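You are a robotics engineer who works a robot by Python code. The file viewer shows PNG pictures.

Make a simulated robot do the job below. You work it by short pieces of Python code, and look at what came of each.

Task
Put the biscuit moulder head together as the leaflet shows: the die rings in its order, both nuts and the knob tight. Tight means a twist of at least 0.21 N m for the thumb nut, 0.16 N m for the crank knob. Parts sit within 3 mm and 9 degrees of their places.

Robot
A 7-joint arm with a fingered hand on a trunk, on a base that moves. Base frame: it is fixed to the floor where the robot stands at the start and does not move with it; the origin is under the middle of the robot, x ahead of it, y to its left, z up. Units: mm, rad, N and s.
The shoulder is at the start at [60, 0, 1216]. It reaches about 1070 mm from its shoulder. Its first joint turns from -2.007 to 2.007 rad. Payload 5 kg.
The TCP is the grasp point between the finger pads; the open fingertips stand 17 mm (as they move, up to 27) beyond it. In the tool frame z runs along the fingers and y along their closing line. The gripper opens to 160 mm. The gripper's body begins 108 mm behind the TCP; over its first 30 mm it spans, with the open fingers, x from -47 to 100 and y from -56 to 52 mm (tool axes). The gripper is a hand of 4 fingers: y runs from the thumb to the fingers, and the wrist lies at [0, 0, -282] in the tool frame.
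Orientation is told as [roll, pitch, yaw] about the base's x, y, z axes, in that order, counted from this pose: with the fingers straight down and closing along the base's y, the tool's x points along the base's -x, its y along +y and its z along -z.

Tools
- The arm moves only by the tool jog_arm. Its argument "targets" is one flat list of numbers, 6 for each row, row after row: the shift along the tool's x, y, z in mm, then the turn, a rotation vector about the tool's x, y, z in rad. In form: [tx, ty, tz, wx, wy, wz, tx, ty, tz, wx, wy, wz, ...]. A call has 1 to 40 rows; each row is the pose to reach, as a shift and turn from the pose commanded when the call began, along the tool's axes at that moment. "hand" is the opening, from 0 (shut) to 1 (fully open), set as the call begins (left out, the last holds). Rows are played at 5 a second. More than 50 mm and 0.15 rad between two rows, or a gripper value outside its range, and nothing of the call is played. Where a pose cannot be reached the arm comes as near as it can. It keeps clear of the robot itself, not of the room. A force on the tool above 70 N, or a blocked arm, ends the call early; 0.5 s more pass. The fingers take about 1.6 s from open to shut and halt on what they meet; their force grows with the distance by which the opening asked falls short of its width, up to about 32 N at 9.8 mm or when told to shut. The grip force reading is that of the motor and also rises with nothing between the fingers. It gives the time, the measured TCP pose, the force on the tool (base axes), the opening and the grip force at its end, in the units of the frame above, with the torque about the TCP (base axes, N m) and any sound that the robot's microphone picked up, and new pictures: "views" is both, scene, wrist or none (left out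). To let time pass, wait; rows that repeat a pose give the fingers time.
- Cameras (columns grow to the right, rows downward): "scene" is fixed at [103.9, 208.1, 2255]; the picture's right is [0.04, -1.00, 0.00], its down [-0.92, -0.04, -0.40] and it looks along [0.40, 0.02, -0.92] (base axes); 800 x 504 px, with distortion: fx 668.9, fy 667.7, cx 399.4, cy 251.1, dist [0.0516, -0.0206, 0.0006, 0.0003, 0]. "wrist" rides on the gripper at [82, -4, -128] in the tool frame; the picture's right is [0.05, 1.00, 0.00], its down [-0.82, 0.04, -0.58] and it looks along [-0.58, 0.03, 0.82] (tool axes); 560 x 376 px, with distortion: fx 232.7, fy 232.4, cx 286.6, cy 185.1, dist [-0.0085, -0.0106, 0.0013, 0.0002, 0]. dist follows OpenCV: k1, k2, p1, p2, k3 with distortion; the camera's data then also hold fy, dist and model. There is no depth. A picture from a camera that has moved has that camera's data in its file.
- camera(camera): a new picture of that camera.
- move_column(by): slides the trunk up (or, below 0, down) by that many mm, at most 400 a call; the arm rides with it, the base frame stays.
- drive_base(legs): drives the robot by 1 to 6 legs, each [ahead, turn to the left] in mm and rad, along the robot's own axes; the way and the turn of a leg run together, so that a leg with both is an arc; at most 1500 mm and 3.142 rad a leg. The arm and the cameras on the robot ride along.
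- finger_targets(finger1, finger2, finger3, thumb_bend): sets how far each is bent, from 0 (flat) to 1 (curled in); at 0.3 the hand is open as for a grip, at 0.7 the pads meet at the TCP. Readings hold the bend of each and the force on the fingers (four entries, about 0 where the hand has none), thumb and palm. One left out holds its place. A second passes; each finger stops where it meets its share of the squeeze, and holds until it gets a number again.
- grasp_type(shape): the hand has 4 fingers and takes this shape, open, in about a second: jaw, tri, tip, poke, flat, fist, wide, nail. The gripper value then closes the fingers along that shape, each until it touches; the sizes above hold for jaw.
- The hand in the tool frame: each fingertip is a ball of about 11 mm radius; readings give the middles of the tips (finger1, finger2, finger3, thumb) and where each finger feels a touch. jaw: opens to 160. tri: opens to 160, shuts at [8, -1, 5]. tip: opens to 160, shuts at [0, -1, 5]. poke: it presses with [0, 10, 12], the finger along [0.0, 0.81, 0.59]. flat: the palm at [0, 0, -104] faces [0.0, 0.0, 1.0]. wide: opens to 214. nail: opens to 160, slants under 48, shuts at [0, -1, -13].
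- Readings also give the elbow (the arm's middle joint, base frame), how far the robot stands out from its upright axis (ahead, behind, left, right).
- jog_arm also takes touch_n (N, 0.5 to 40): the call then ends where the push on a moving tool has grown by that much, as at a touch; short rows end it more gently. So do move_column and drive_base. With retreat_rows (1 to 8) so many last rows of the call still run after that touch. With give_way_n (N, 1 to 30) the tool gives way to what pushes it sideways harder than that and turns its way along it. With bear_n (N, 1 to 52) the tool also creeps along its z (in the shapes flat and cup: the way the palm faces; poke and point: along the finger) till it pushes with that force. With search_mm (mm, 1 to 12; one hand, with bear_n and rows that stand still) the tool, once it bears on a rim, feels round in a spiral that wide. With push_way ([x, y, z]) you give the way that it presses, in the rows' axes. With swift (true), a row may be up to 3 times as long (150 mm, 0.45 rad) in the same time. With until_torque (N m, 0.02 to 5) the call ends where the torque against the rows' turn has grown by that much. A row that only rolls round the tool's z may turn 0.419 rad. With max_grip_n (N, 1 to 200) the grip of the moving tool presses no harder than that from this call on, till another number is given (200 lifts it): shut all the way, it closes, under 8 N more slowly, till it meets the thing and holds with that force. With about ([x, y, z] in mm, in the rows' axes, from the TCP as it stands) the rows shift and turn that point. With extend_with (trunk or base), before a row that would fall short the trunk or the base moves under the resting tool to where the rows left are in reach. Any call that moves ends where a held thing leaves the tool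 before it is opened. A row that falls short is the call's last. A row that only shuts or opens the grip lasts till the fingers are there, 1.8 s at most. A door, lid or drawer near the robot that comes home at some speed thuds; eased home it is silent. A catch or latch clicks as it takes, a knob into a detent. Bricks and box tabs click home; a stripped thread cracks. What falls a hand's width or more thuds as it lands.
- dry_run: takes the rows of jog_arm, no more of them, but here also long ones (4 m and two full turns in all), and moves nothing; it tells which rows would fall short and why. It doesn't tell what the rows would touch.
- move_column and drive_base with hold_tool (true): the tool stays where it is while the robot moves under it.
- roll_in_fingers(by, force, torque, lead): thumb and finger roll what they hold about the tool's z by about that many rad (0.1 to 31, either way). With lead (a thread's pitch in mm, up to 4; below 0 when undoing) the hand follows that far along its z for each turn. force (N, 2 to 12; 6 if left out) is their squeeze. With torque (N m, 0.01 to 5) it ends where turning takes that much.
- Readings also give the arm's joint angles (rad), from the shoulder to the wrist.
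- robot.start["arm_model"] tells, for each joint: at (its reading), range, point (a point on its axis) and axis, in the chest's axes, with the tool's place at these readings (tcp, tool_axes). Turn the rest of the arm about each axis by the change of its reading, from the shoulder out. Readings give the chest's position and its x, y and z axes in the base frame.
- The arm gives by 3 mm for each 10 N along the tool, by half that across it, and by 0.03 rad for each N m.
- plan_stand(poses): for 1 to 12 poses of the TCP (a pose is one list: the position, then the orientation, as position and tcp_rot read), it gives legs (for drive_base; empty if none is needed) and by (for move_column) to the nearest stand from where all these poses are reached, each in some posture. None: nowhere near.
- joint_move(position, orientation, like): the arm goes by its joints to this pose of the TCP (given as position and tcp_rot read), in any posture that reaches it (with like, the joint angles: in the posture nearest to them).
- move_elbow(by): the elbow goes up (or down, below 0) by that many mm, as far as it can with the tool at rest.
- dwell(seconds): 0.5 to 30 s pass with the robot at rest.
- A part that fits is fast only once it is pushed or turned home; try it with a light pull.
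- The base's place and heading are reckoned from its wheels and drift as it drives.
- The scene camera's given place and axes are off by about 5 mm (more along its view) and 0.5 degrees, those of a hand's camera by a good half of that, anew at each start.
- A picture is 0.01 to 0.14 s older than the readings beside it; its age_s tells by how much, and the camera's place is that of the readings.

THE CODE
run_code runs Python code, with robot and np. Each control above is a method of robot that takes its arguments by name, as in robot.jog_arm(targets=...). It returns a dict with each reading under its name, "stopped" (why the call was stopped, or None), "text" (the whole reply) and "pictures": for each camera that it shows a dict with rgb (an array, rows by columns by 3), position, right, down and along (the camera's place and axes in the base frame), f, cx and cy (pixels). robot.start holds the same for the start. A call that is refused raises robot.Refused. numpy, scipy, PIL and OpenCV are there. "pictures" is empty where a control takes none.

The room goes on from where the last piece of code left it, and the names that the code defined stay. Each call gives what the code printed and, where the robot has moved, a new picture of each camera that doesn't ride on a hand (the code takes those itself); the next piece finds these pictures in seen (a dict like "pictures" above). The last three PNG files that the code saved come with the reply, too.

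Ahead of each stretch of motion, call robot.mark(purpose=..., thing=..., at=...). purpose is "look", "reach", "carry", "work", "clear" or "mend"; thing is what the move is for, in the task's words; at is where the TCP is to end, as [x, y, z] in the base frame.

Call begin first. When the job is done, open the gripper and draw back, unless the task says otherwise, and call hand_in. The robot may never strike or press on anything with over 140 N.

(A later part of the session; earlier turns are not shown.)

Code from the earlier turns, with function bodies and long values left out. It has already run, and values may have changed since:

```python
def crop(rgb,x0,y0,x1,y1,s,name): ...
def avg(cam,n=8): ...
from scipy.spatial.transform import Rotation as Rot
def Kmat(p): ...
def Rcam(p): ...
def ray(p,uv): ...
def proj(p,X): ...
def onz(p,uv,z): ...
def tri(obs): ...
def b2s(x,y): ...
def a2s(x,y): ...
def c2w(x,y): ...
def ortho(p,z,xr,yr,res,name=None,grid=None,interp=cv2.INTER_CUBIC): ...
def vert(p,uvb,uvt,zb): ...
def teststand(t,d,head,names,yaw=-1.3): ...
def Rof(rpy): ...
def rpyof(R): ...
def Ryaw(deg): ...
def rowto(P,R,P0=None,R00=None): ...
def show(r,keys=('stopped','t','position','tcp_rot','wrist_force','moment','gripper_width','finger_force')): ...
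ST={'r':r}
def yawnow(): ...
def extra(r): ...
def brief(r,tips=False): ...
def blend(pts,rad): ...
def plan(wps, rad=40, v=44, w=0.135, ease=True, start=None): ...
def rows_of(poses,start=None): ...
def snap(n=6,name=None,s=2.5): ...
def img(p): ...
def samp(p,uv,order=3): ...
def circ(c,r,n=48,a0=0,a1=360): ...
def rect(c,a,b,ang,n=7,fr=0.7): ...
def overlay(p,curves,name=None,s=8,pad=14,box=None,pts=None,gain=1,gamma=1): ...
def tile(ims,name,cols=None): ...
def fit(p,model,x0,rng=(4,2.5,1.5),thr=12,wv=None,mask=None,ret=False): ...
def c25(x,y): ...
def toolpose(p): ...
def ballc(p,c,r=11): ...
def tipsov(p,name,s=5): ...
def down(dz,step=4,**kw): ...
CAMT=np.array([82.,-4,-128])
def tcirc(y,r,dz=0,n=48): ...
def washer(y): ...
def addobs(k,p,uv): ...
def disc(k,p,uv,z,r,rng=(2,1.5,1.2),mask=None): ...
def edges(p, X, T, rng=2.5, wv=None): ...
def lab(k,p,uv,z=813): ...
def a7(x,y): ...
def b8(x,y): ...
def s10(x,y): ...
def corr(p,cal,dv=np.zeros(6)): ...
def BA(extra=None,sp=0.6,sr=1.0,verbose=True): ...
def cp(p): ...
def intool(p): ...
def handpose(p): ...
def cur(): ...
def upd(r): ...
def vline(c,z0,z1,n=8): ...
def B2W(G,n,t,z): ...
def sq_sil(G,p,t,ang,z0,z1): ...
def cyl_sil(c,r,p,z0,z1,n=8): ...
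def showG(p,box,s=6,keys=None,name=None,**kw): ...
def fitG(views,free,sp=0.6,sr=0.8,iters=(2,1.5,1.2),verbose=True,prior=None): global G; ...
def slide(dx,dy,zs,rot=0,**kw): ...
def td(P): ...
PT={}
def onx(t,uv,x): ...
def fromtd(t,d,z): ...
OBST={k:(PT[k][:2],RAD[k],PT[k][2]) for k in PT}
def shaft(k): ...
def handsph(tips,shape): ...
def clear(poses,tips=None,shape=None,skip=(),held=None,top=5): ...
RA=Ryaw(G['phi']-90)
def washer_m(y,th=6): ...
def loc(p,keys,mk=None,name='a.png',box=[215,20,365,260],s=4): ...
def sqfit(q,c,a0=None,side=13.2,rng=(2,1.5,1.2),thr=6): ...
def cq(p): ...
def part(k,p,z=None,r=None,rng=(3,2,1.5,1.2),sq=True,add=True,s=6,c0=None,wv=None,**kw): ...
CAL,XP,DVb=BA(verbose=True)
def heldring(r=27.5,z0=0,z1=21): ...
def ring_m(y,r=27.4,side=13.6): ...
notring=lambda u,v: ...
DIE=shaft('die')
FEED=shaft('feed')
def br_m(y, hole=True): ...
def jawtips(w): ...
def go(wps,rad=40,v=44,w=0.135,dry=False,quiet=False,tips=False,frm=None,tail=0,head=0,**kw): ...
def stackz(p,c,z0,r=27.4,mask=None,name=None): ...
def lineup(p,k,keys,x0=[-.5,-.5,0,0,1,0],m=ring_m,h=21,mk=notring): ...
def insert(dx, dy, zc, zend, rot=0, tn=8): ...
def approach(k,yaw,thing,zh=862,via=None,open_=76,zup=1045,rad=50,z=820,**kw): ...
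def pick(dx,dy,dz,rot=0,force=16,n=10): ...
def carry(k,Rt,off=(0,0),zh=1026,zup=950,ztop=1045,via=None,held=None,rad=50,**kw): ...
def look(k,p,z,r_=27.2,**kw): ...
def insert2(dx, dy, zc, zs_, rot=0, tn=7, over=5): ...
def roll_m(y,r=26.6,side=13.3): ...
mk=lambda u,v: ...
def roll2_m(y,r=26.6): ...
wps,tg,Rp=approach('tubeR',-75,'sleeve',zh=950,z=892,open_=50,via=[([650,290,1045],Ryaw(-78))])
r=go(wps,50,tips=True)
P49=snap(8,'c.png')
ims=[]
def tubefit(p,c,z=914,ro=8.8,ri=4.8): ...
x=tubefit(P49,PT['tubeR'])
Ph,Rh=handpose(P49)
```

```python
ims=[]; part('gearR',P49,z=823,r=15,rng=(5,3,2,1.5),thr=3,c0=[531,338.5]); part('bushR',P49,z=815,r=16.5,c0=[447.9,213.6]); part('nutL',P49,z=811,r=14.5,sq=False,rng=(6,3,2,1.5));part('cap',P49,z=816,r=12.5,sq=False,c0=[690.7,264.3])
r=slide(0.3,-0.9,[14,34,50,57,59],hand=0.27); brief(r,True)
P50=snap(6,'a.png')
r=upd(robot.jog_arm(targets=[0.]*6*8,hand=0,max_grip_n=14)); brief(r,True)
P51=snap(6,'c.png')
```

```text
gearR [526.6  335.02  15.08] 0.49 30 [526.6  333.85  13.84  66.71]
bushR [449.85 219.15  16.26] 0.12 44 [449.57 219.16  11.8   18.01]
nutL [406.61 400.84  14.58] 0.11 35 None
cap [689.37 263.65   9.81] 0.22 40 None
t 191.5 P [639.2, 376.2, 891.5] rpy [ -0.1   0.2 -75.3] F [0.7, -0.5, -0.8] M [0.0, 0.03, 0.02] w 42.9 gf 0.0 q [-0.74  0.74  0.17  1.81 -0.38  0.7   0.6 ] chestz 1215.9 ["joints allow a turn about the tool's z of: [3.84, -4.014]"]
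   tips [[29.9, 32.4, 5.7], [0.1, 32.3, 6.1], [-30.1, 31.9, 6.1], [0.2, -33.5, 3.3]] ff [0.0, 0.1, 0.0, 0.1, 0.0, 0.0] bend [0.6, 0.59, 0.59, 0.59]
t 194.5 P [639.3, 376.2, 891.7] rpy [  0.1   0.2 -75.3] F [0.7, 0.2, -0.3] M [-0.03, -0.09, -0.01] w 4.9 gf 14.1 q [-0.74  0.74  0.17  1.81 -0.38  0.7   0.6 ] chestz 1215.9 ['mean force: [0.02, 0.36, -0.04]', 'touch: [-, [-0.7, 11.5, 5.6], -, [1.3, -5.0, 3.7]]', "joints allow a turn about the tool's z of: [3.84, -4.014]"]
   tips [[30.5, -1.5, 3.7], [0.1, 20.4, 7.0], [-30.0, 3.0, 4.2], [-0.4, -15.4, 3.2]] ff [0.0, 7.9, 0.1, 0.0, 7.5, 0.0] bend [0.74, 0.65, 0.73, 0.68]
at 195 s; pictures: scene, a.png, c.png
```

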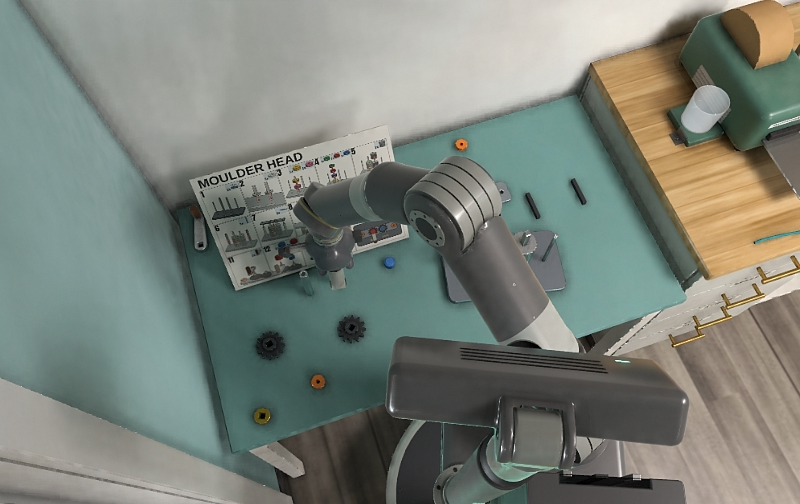

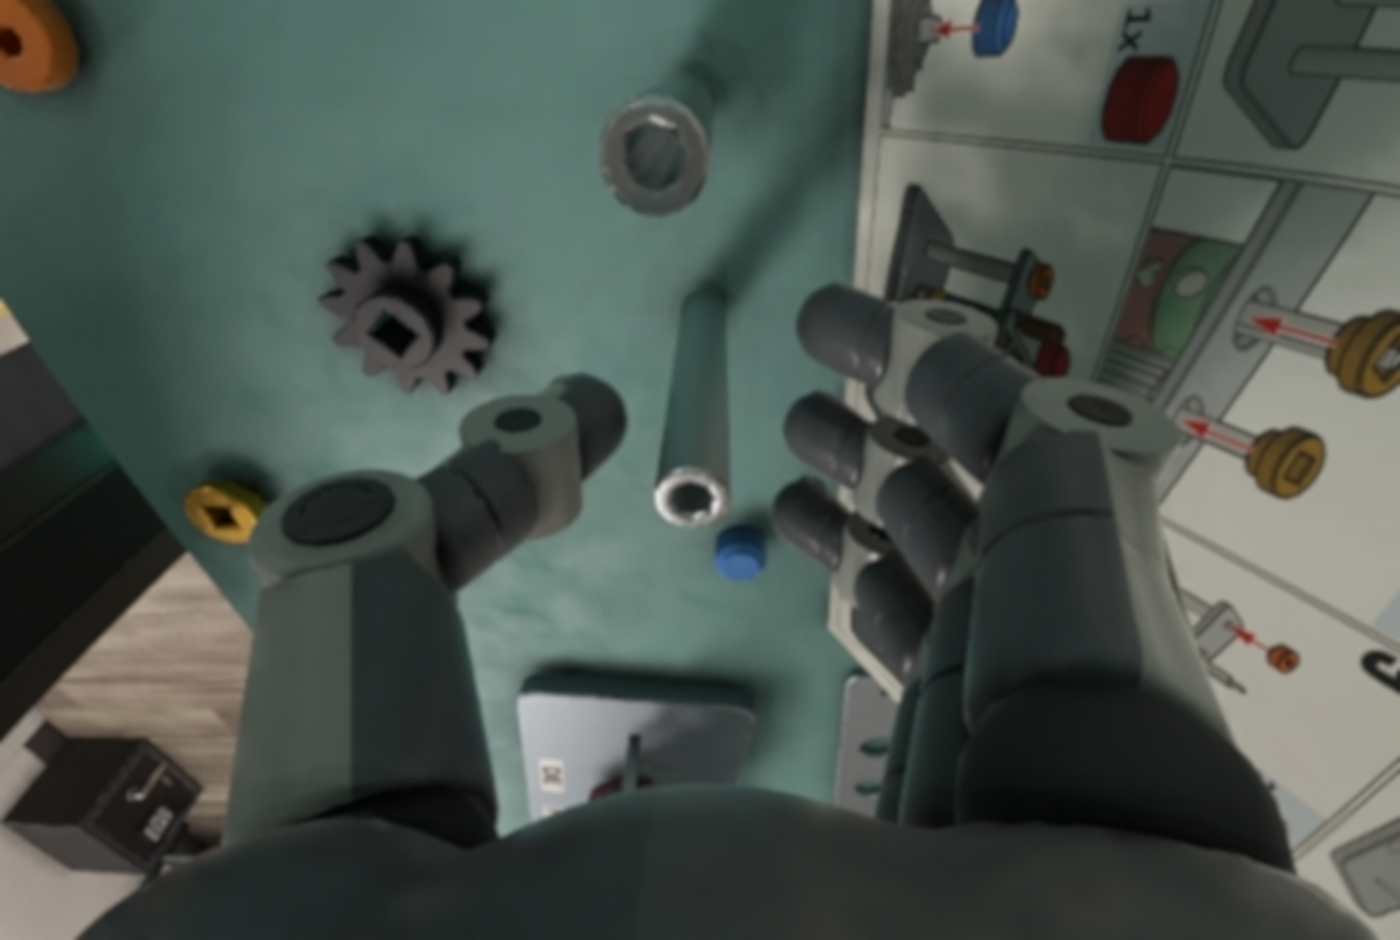

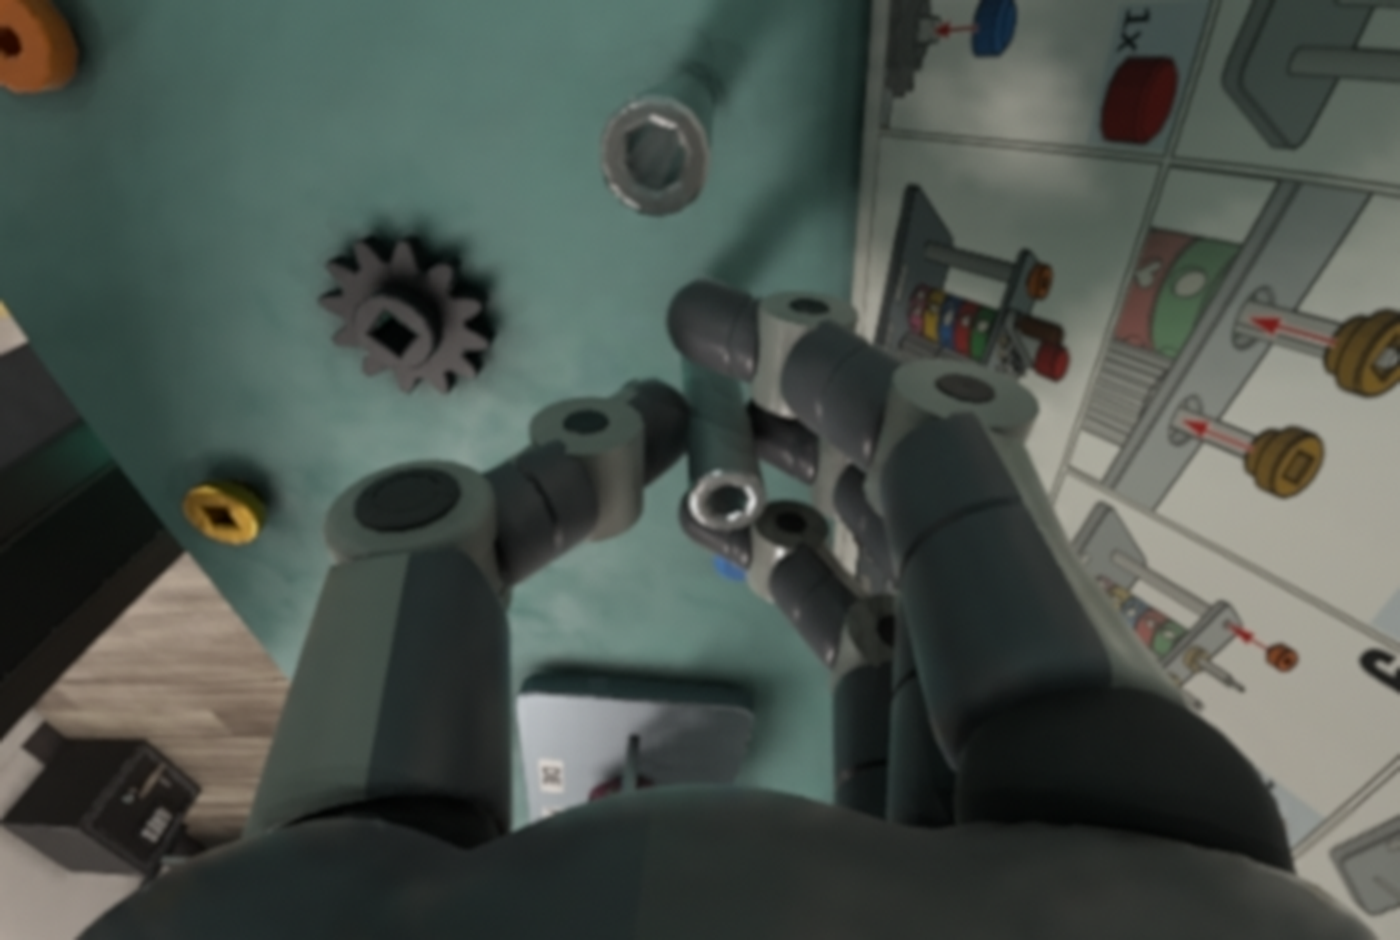

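```python
r=upd(robot.finger_targets(finger1=0.5,finger3=0.5)); brief(r,True)
P52=snap(6,'a.png')
```

```text
t 195.5 P [639.2, 376.2, 891.7] rpy [  0.1   0.2 -75.3] F [-0.4, -0.5, -0.1] M [0.01, -0.05, -0.03] w 24.0 gf 7.6 q [-0.74  0.74  0.17  1.81 -0.38  0.7   0.6 ] chestz 1215.9 ['mean force: [0.4, 0.16, 0.08]', 'touch: [-, [-0.9, 10.8, 5.3], -, [1.0, -5.2, 4.2]]']
   tips [[29.9, 9.0, 3.9], [-0.3, 17.9, 7.2], [-29.7, 15.2, 4.5], [-0.4, -15.4, 3.2]] ff [0.0, 8.0, 0.0, 0.0, 7.5, 0.0] bend [0.71, 0.65, 0.68, 0.68]
at 196 s; pictures: scene, a.png
```

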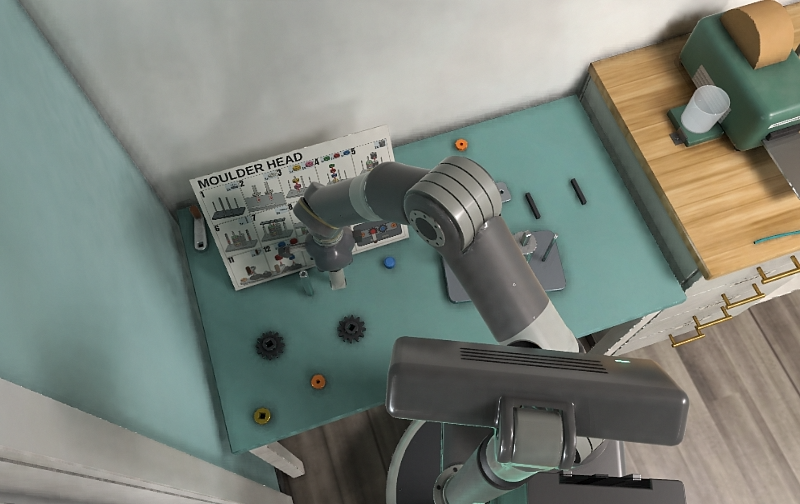

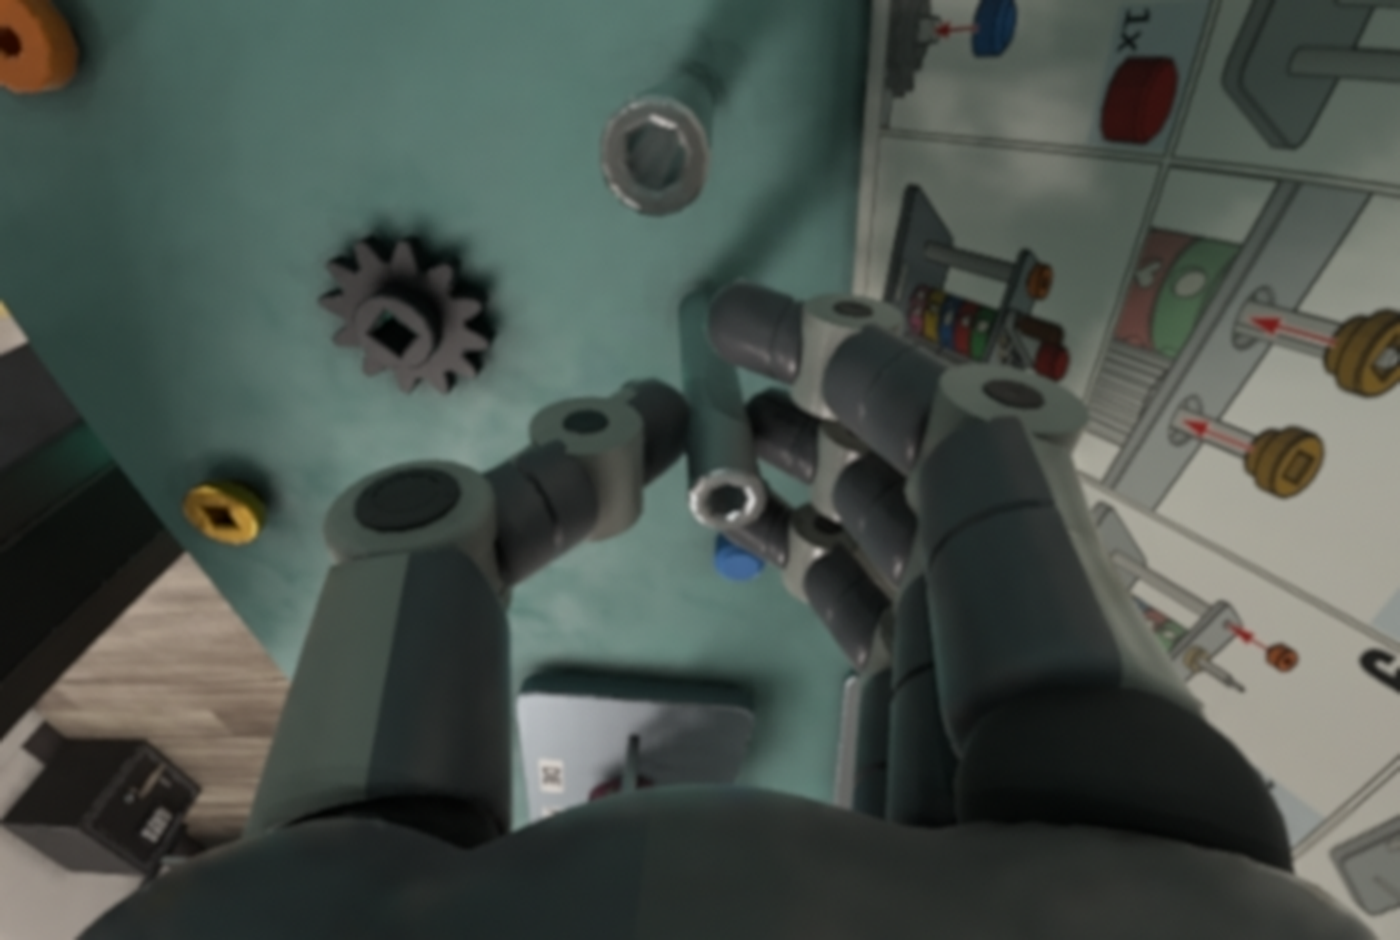

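```python
OBST.pop('tubeR')
heldtube=np.array([[0,0,z,9] for z in (20,40,60,84)])
PL=shaft('pL'); PR=shaft('pR')
robot.mark(purpose='carry',thing='spacer sleeve',at=[PL[0],PL[1],908])
P,Rc=cur()
r=carry('pL',RA,zup=1000,off=(0,-1),ztop=1090,zh=1076,held=heldtube,via=[([660,200,1090],RA)])
P53=snap(8,'c.png'); showG(P53,[215,40,365,240],5,name='b.png');
```

```text
11 [('pL', (21.0, 10, 33)), ('tubeL', (24.0, 0, 6)), ('die', (48.7, 10, 33)), ('leaf', (50.2, 0, 33)), ('stack', (59.3, 10, 33))]
t 198.2 P [678.1, 94.8, 1075.6] rpy [  0.1  -0.1 -79.8] F [0.5, -0.2, -0.7] M [-0.02, 0.0, 0.02] w 24.9 gf 7.4 q [-0.28  0.13  0.07  2.18 -0.27  0.96 -0.08] chestz 1215.9 ['touch: [-, [-0.8, 11.5, 6.0], -, [0.9, -5.6, 4.4]]', "joints allow a turn about the tool's z of: [3.142, -2.967]"]
   tips [[29.7, 10.4, 3.4], [-0.3, 17.9, 7.2], [-30.1, 17.1, 5.8], [-0.4, -15.4, 3.2]] ff [0.1, 7.5, 0.1, 0.1, 7.4, 0.0] bend [0.7, 0.65, 0.67, 0.68]
at 198 s; pictures: scene, c.png, b.png
```

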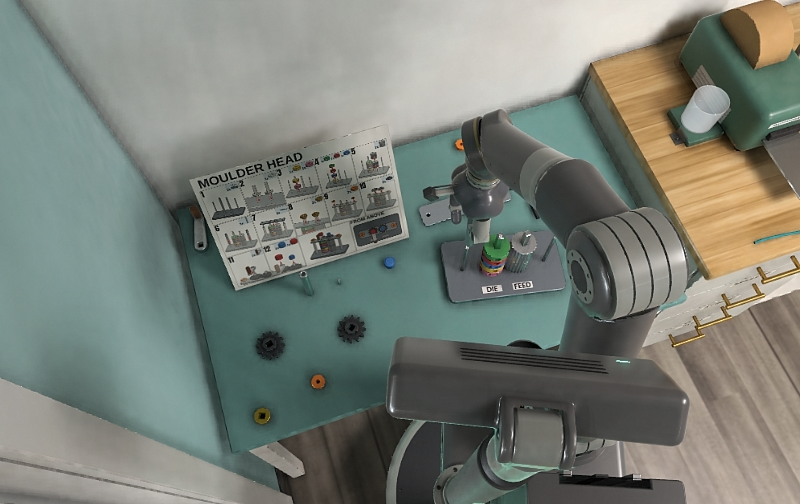

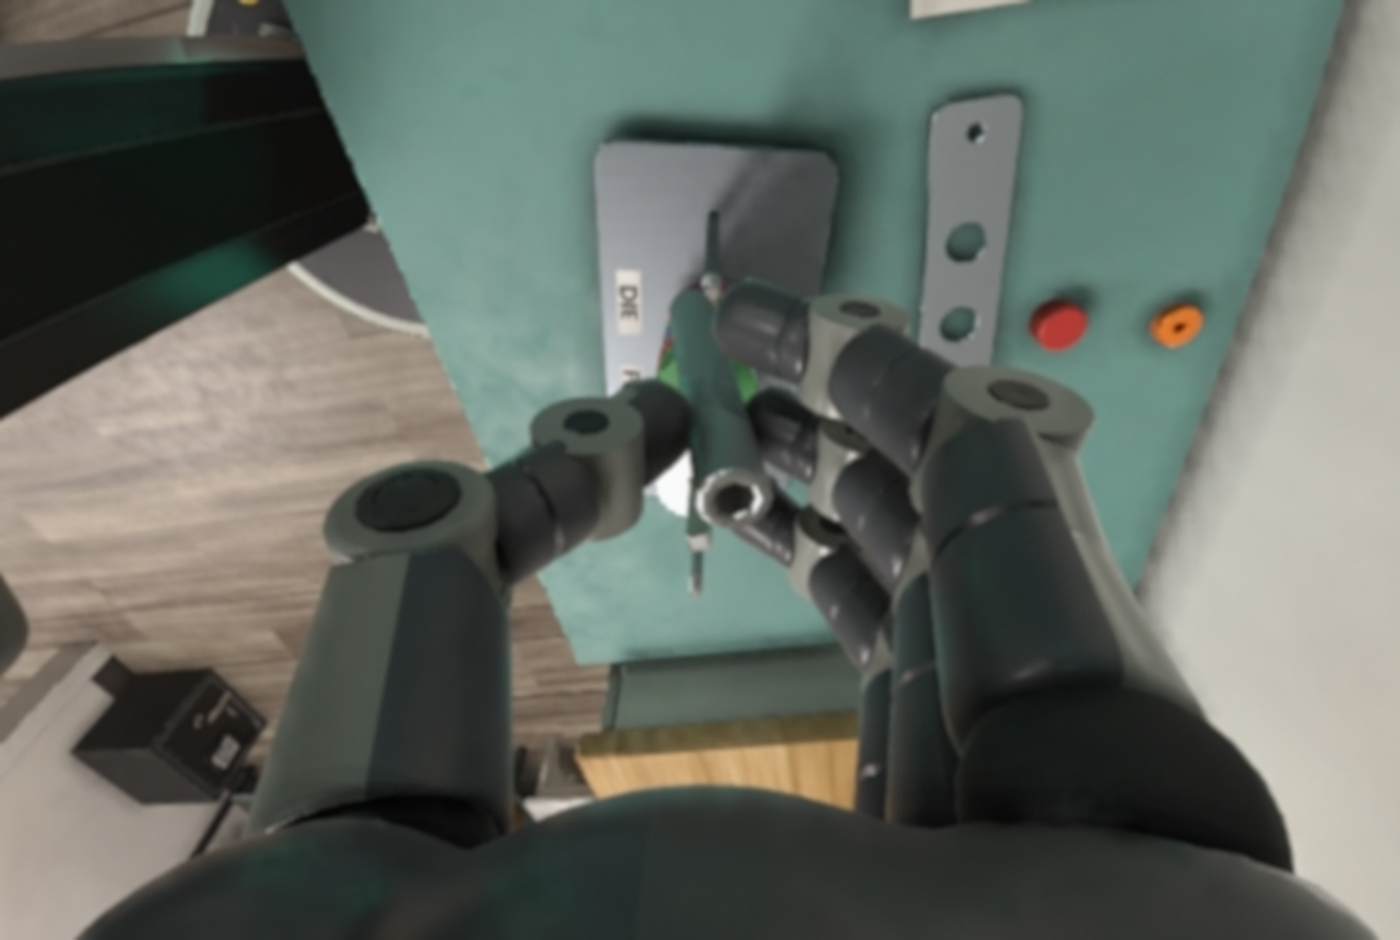

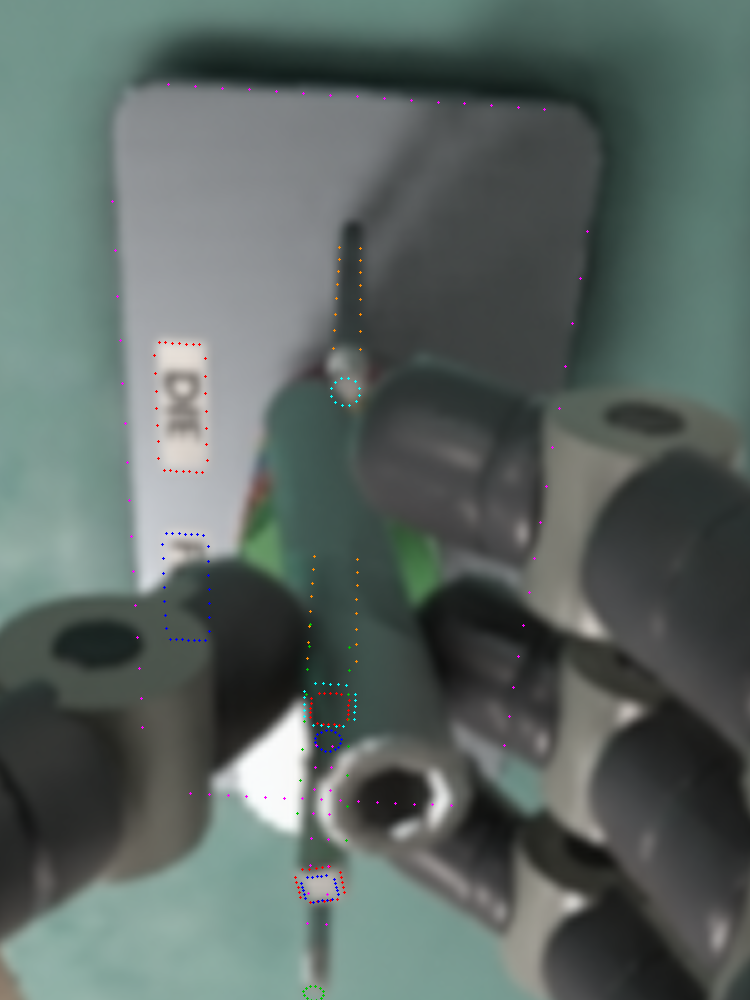

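```python
TL=117.
def tube_m(y,r=8.7,right=(8,62),left=(8,112),ztop=None):
    R=Rot.from_rotvec([np.radians(y[3]),np.radians(y[4]),0]); c=np.array(y[:3]); ax=R.apply([0,0,1.])
    d=c-(CAMT+CAL[:3]); u=np.cross(ax,d); u/=np.linalg.norm(u); u*=np.sign(u[1])
    A=tcirc(y,r,0,24); B=tcirc(y,r,TL,36); a=np.arange(36)*10.; m=(a>285)|(a<15)
    zl=np.linspace(*left,16)[:,None]; zr=np.linspace(*right,8)[:,None]
    return np.vstack([A[0],B[0][m],c-u*r+ax*zl,c+u*r+ax*zr]),np.vstack([A[1],B[1][m],np.tile(ax,(24,1))])
ims=[]
for p,x0 in ((P50,[0,-1.5,-22,0,0]),(P53,[0,6.5,-22,7,0])):
    t=intool(p); x,res,n=fit(t,tube_m,x0,rng=(3,2,1.5,1.2),thr=4); print(x,res,n,'bottom',tcirc(x,0,TL)[0][0]); ims.append(overlay(t,[tube_m(x)[0]],None,9,pad=8,gamma=.7))
tile(ims,'a.png')
```

```text
[  1.89  -1.76 -25.86   0.02  -0.04] 0.08225670929729934 48 bottom [ 1.81 -1.81 91.13]
[  0.71   7.04 -23.84   6.11   0.96] 0.4000373407137746 38 bottom [ 2.67 -5.41 92.48]
at 198 s; pictures: a.png
```

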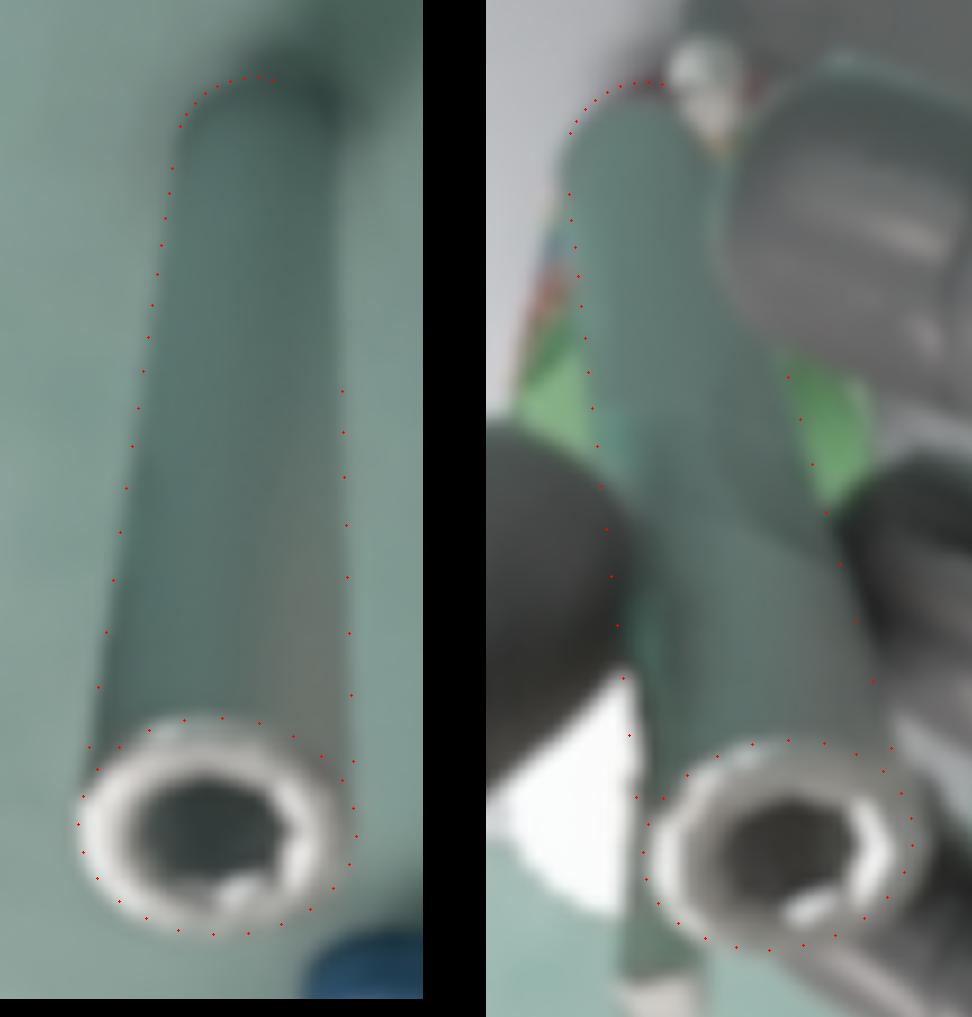

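```python
fitG([(P53,['lDIE','PLsil','Ftop2','PLtop'],lambda u,v:~((u<282)&(v>114)&(v<125)&(u>270)))],[],sp=1.0,sr=0.8,iters=(2,1.5,1.2)); Ph,Rh=handpose(P53); print(Ph,np.degrees(rpyof(Rh)),Rh.T@(PL-Ph))
bot=np.array([0.8,-5.6,92.5]); ax=np.array([0.002,-.115,.993]); ax/=np.linalg.norm(ax)
def alignR(ax,Rv):
    k=np.cross(ax,[0,0,1.]); a=np.arcsin(np.linalg.norm(k)); return Rv@Rot.from_rotvec(k/np.linalg.norm(k)*a).as_matrix()
Rt=alignR(ax,RA); print(Rt@ax)
tg=PL+[0,0,12]-Rt@bot; print(tg)
r=go([(tg,Rt)],frm=Ph,tips=True)
P54=snap(10,'c.png')
t=intool(P54)
fitG([(P54,['lDIE','PLsil'],None)],[],sp=1.0,sr=0.8,iters=(2.5,1.5,1.2)); Ph,Rh=handpose(P54); print(Ph,np.degrees(rpyof(Rh)),Rh.T@(PL-Ph),Rh@ax)
x=[0.7,7.9,-23.8,6.6,0]
tile([overlay(t,[tube_m(x)[0]],None,9,pad=14,gamma=.7),showG(P54,[225,60,325,170],9,keys=['lDIE','PLsil','PLtop'])],'a.png')
```

```text
{}
dv [-0.29 -1.17  0.02  0.03 -0.   -0.33] sd [0.28 0.39 0.58]
[('lDIE', 27, 0.4), ('PLsil', 12, 0.7), ('Ftop2', 20, 0.7), ('PLtop', 10, 0.6)]
[ 677.03   94.34 1075.8 ] [  0.02  -0.06 -79.73] [ -0.23   1.3  117.91]
[-0.  0. -1.]
[ 673.53   92.75 1062.42]
t 199.1 P [675.5, 95.1, 1063.5] rpy [  6.7  -0.2 -79.8] F [-0.2, -0.5, 0.6] M [0.03, -0.01, 0.02] w 24.9 gf 7.3 q [-0.29  0.08  0.07  2.29 -0.25  0.76  0.03] chestz 1215.9 ['touch: [-, [-0.4, 12.5, 5.8], -, [0.8, -4.5, 4.0]]', "joints allow a turn about the tool's z of: [2.967, -2.967]"]
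   tips [[29.7, 10.4, 3.4], [-0.3, 17.9, 7.2], [-30.1, 17.1, 5.8], [-0.4, -15.4, 3.2]] ff [0.0, 7.5, 0.0, 0.1, 7.5, 0.0] bend [0.7, 0.65, 0.67, 0.68]
{}
dv [ 0.49 -1.16  1.25 -0.39  0.12 -0.07] sd [0.34 0.55 1.19]
[('lDIE', 27, 0.3), ('PLsil', 10, 0.5)]
[ 675.01   93.62 1064.01] [  6.56  -0.32 -79.82] [  0.6   -8.68 105.82] [-0. -0. -1.]
at 199 s; pictures: scene, c.png, a.png
```

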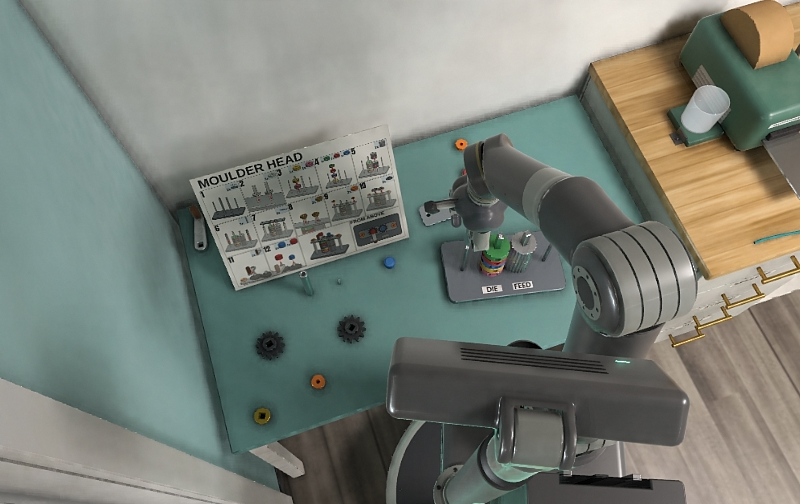

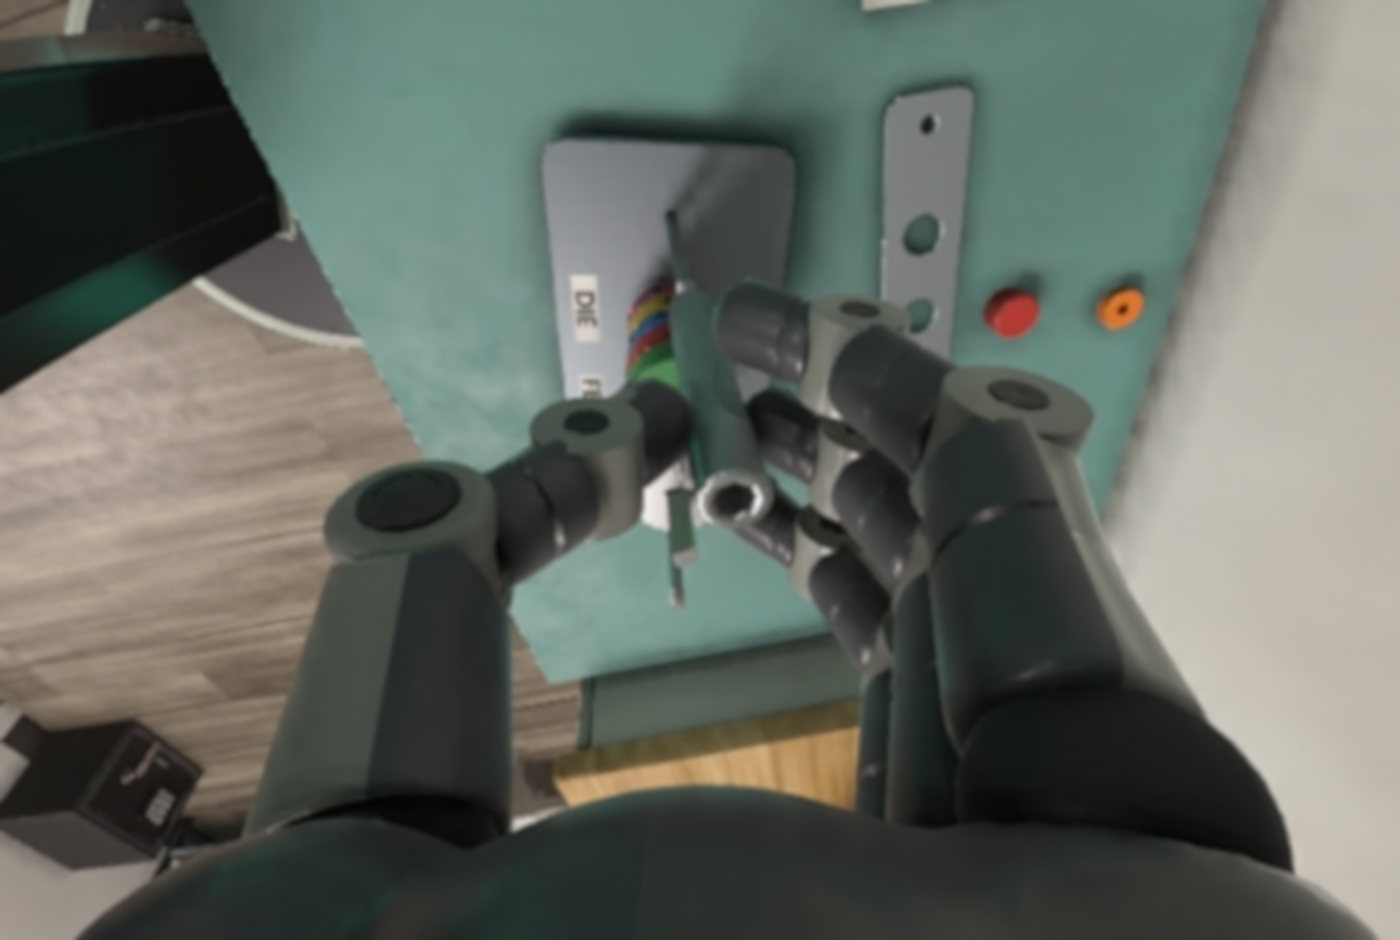

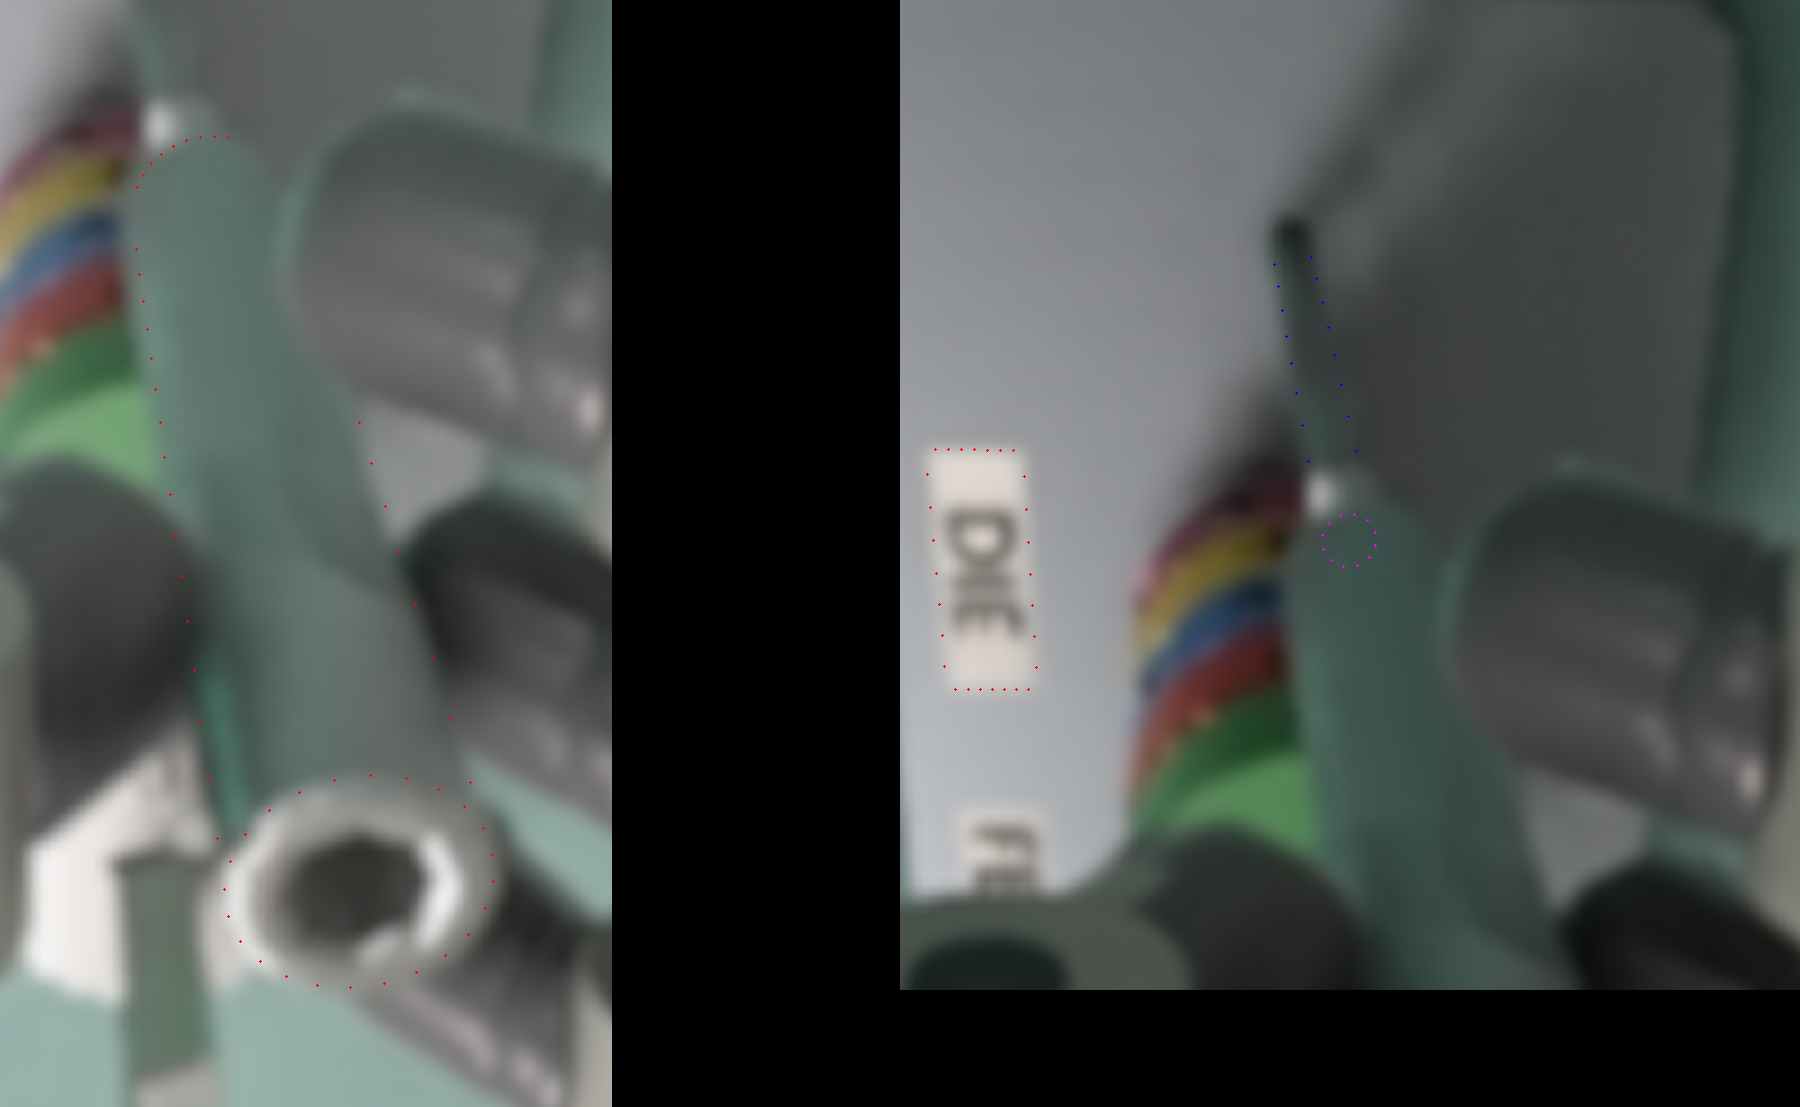

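```python
def vslide(dxy,zs,turn=0,t0=40,t1=100,piv=None,**kw):
    # world-vertical descent; dxy world correction; turn (deg) about the vertical through piv (tool point)
    P,R=cur(); piv=np.zeros(3) if piv is None else np.array(piv,float); C=P+R@piv; poses=[]
    for z in zs:
        Rz=Rot.from_euler('z',turn*np.clip((z-t0)/(t1-t0),0,1),degrees=True).as_matrix()
        poses.append((C+[dxy[0],dxy[1],-z]-Rz@R@piv,Rz@R))
    r=robot.jog_arm(targets=rows_of(poses),**kw)
    got=P[2]-r['position'][2]; k=int(np.argmin(np.abs(np.array(zs)-got))) if r['stopped'] else len(zs)-1
    ST['cR']=poses[k][1]; return upd(r)
def zlist(zc,zs_,over=6):
    zs=list(np.arange(zc-6,0,-5)[::-1])+[zc-3,zc-.5,zc+2,zc+4.5]
    zs+=list(np.linspace(zc+4.5,zs_-4,max(int(np.ceil((zs_-4-zc-4.5)/5.5)),1)+1)[1:]) if zs_-4>zc+5 else []
    zs+=list(np.arange(zs_-1.5,zs_+over+.1,2)); zz=[]
    for z in zs:
        if z>0 and (not zz or z>zz[-1]): zz.append(float(z))
    return zz
d=Rh@np.array([-0.1,-0.4,0]); zs=zlist(12,155); print(len(zs))
r=vslide(d[:2],zs,turn=20,piv=[0,4.5,0],touch_n=4.5); brief(r,True)
P55=snap(6,'c.png')
```

```text
35
t 206.9 P [675.1, 92.1, 908.3] rpy [  6.6  -0.2 -59.9] F [-0.7, 1.7, 2.2] M [-0.03, 0.01, 0.0] w 24.9 gf 8.3 q [-0.23  0.46  0.1   2.35 -0.18  0.26 -0.16] chestz 1215.9 ['touch: [-, [-0.4, 12.3, 5.8], -, [0.6, -5.1, 4.1]]', "joints allow a turn about the tool's z of: [4.712, -3.665]", "stopped in row 35: the force on the tool changed by as much as was asked; the commanded pose now lies on the row's line, as far along as the tool got"]
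   tips [[29.7, 10.4, 3.4], [-0.3, 17.9, 7.2], [-30.1, 17.1, 5.8], [-0.4, -15.4, 3.2]] ff [0.0, 8.5, 0.1, 0.0, 8.5, 0.0] bend [0.7, 0.65, 0.67, 0.68]
at 207 s; pictures: scene, c.png
```

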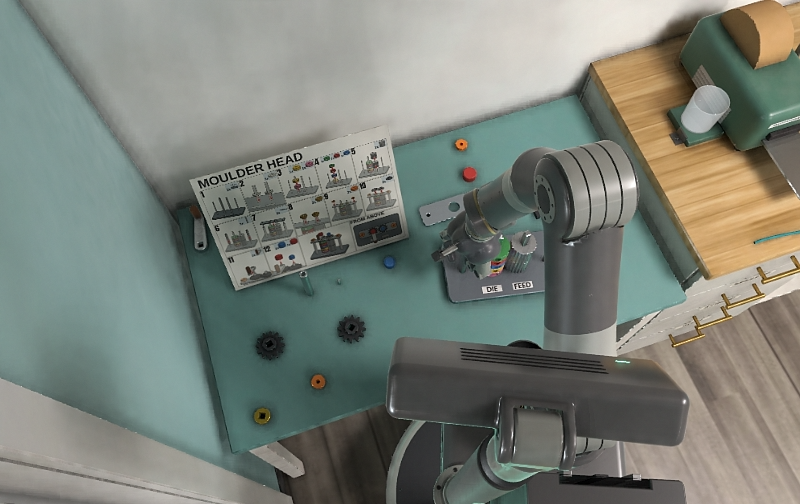

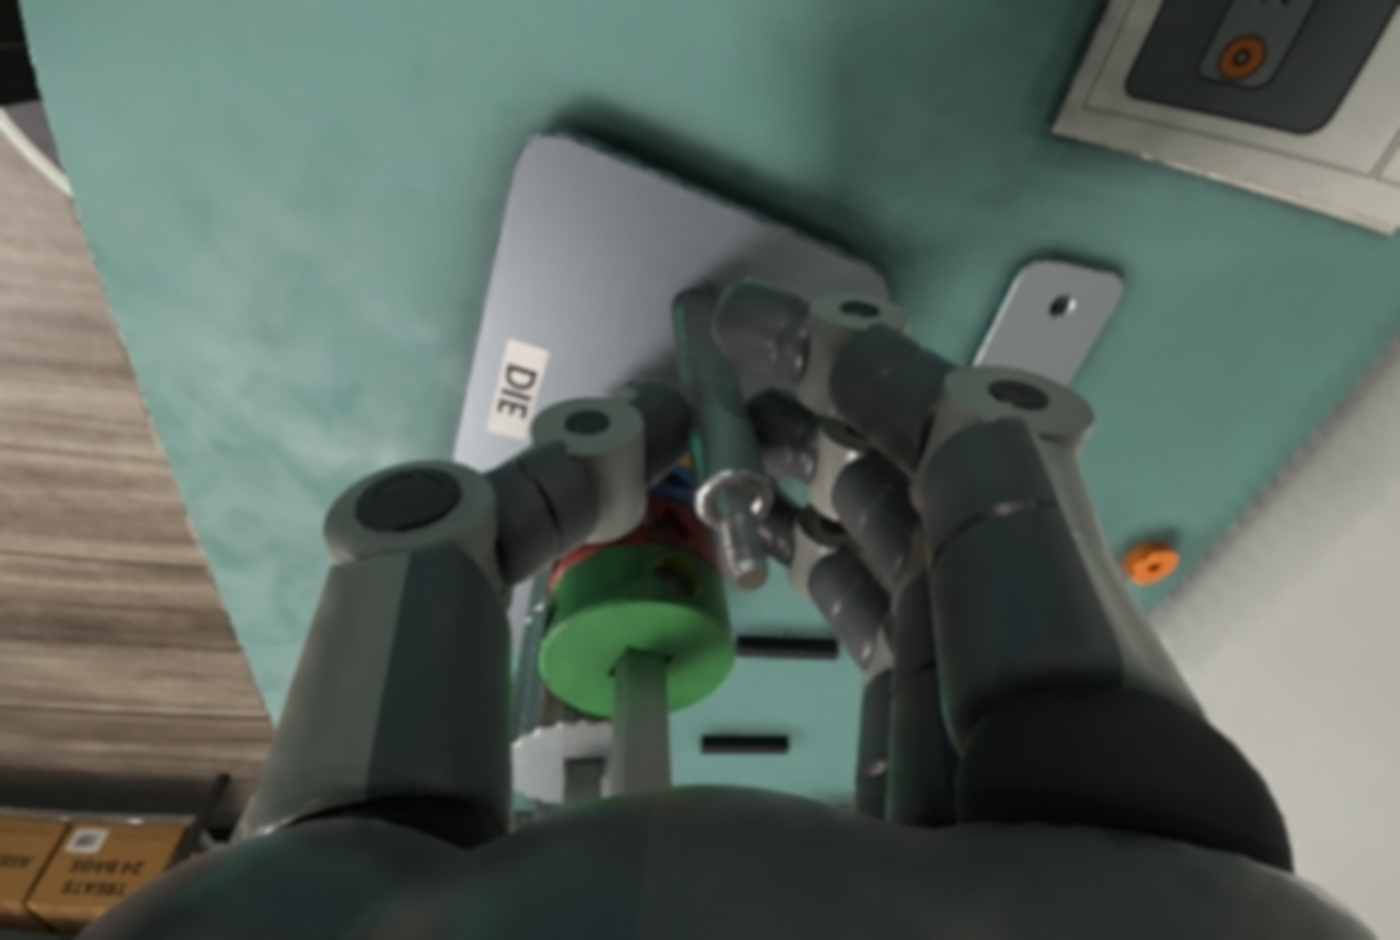

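```python
robot.mark(purpose='clear',thing='spacer sleeve',at=[PL[0],PL[1],1010])
r=upd(robot.jog_arm(targets=[0.]*6*2,hand=0.3)); brief(r,True)
P56=snap(4,'a.png')
OBST['sL']=(PL[:2],9,933)
ax5=np.array([0,-np.sin(np.radians(5)),np.cos(np.radians(5))])
Rp=alignR(ax5,Ryaw(-72)); c=np.array([611.6,440.3,0]); P,Rc=cur()
g=np.r_[c[:2],886]-Rp@[0,0,5]      # TCP so that the sleeve's axis passes the contact
wps=[([P[0],P[1],1025],Rc),([g[0]+8,g[1]-50,1010],Rp),([g[0],g[1],980],Rp),([g[0],g[1],945],Rp)]
ps=plan(wps,40); print(g,clear(ps+[(g,Rp)],jawtips(48),'jaw',top=7))
robot.mark(purpose='reach',thing='spacer sleeve',at=list(g))
r=go(wps,40,tips=True)
P57=snap(8,'c.png')
t=intool(P57); Ph,Rh=handpose(P57); top=Rh.T@(np.r_[c[:2],914]-Ph); print(top)
def tubeW(y):
    A=circ([y[0],y[1],y[2]],8.7,24); B=cyl_sil(np.array(y[:2]),8.7,cq(P57),805,900,16); return np.vstack([A[0],B[0]]),np.vstack([A[1],B[1]])
q=cq(P57); x,res,n=fit(q,lambda y:tubeW([y[0],y[1],914]),[c[0],c[1]],rng=(4,2.5,1.5,1.2),thr=3); print(x,res,n)
overlay(q,[tubeW([*x,914])[0],circ([*x,797],8.7)[0]],'b.png',9,pad=10,gamma=.7); print(Ph,np.r_[x,886]-Rh@[0,0,5]-Ph)
```

```text
t 208.5 P [676.3, 90.0, 908.1] rpy [  6.4  -0.2 -59.9] F [0.0, -0.1, 0.2] M [0.01, -0.03, 0.0] w 46.4 gf 0.0 q [-0.22  0.46  0.1   2.35 -0.18  0.26 -0.16] chestz 1215.9 ['mean force: [-0.49, 0.35, 0.56]', "joints allow a turn about the tool's z of: [4.712, -3.665]"]
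   tips [[30.2, 34.7, 6.4], [0.5, 35.5, 7.1], [-30.1, 34.3, 5.5], [-0.4, -35.9, 3.9]] ff [0.0, 0.0, 0.0, 0.0, 0.0, 0.0] bend [0.58, 0.58, 0.58, 0.58]
[611.19 440.17 890.98] [('sL', (10.6, 0, 12)), ('tubeL', (13.0, 13, 12)), ('pL', (15.6, 0, 12)), ('stack', (21.3, 0, 18)), ('die', (29.2, 0, 0)), ('leaf', (54.0, 13, 6)), ('fstack', (72.2, 0, 18))]
t 211.6 P [613.2, 441.3, 943.4] rpy [  4.9  -0.3 -71.7] F [1.0, 0.1, 0.6] M [0.04, 0.02, 0.01] w 47.2 gf 0.2 q [-0.88  0.68  0.17  1.75 -0.47  0.78  0.7 ] chestz 1215.9 ["joints allow a turn about the tool's z of: [3.491, -4.014]"]
   tips [[30.2, 34.7, 6.4], [0.5, 35.5, 7.1], [-30.1, 34.3, 5.5], [-0.4, -35.9, 3.9]] ff [0.1, 0.1, 0.1, 0.1, 0.1, 0.1] bend [0.58, 0.58, 0.58, 0.58]
[-0.15 -2.85 27.74]
[612.12 440.37] 0.1380421418184287 51
[611.94 440.74 941.88] [ -0.23  -0.48 -50.9 ]
at 212 s; pictures: scene, a.png, c.png, b.png
```

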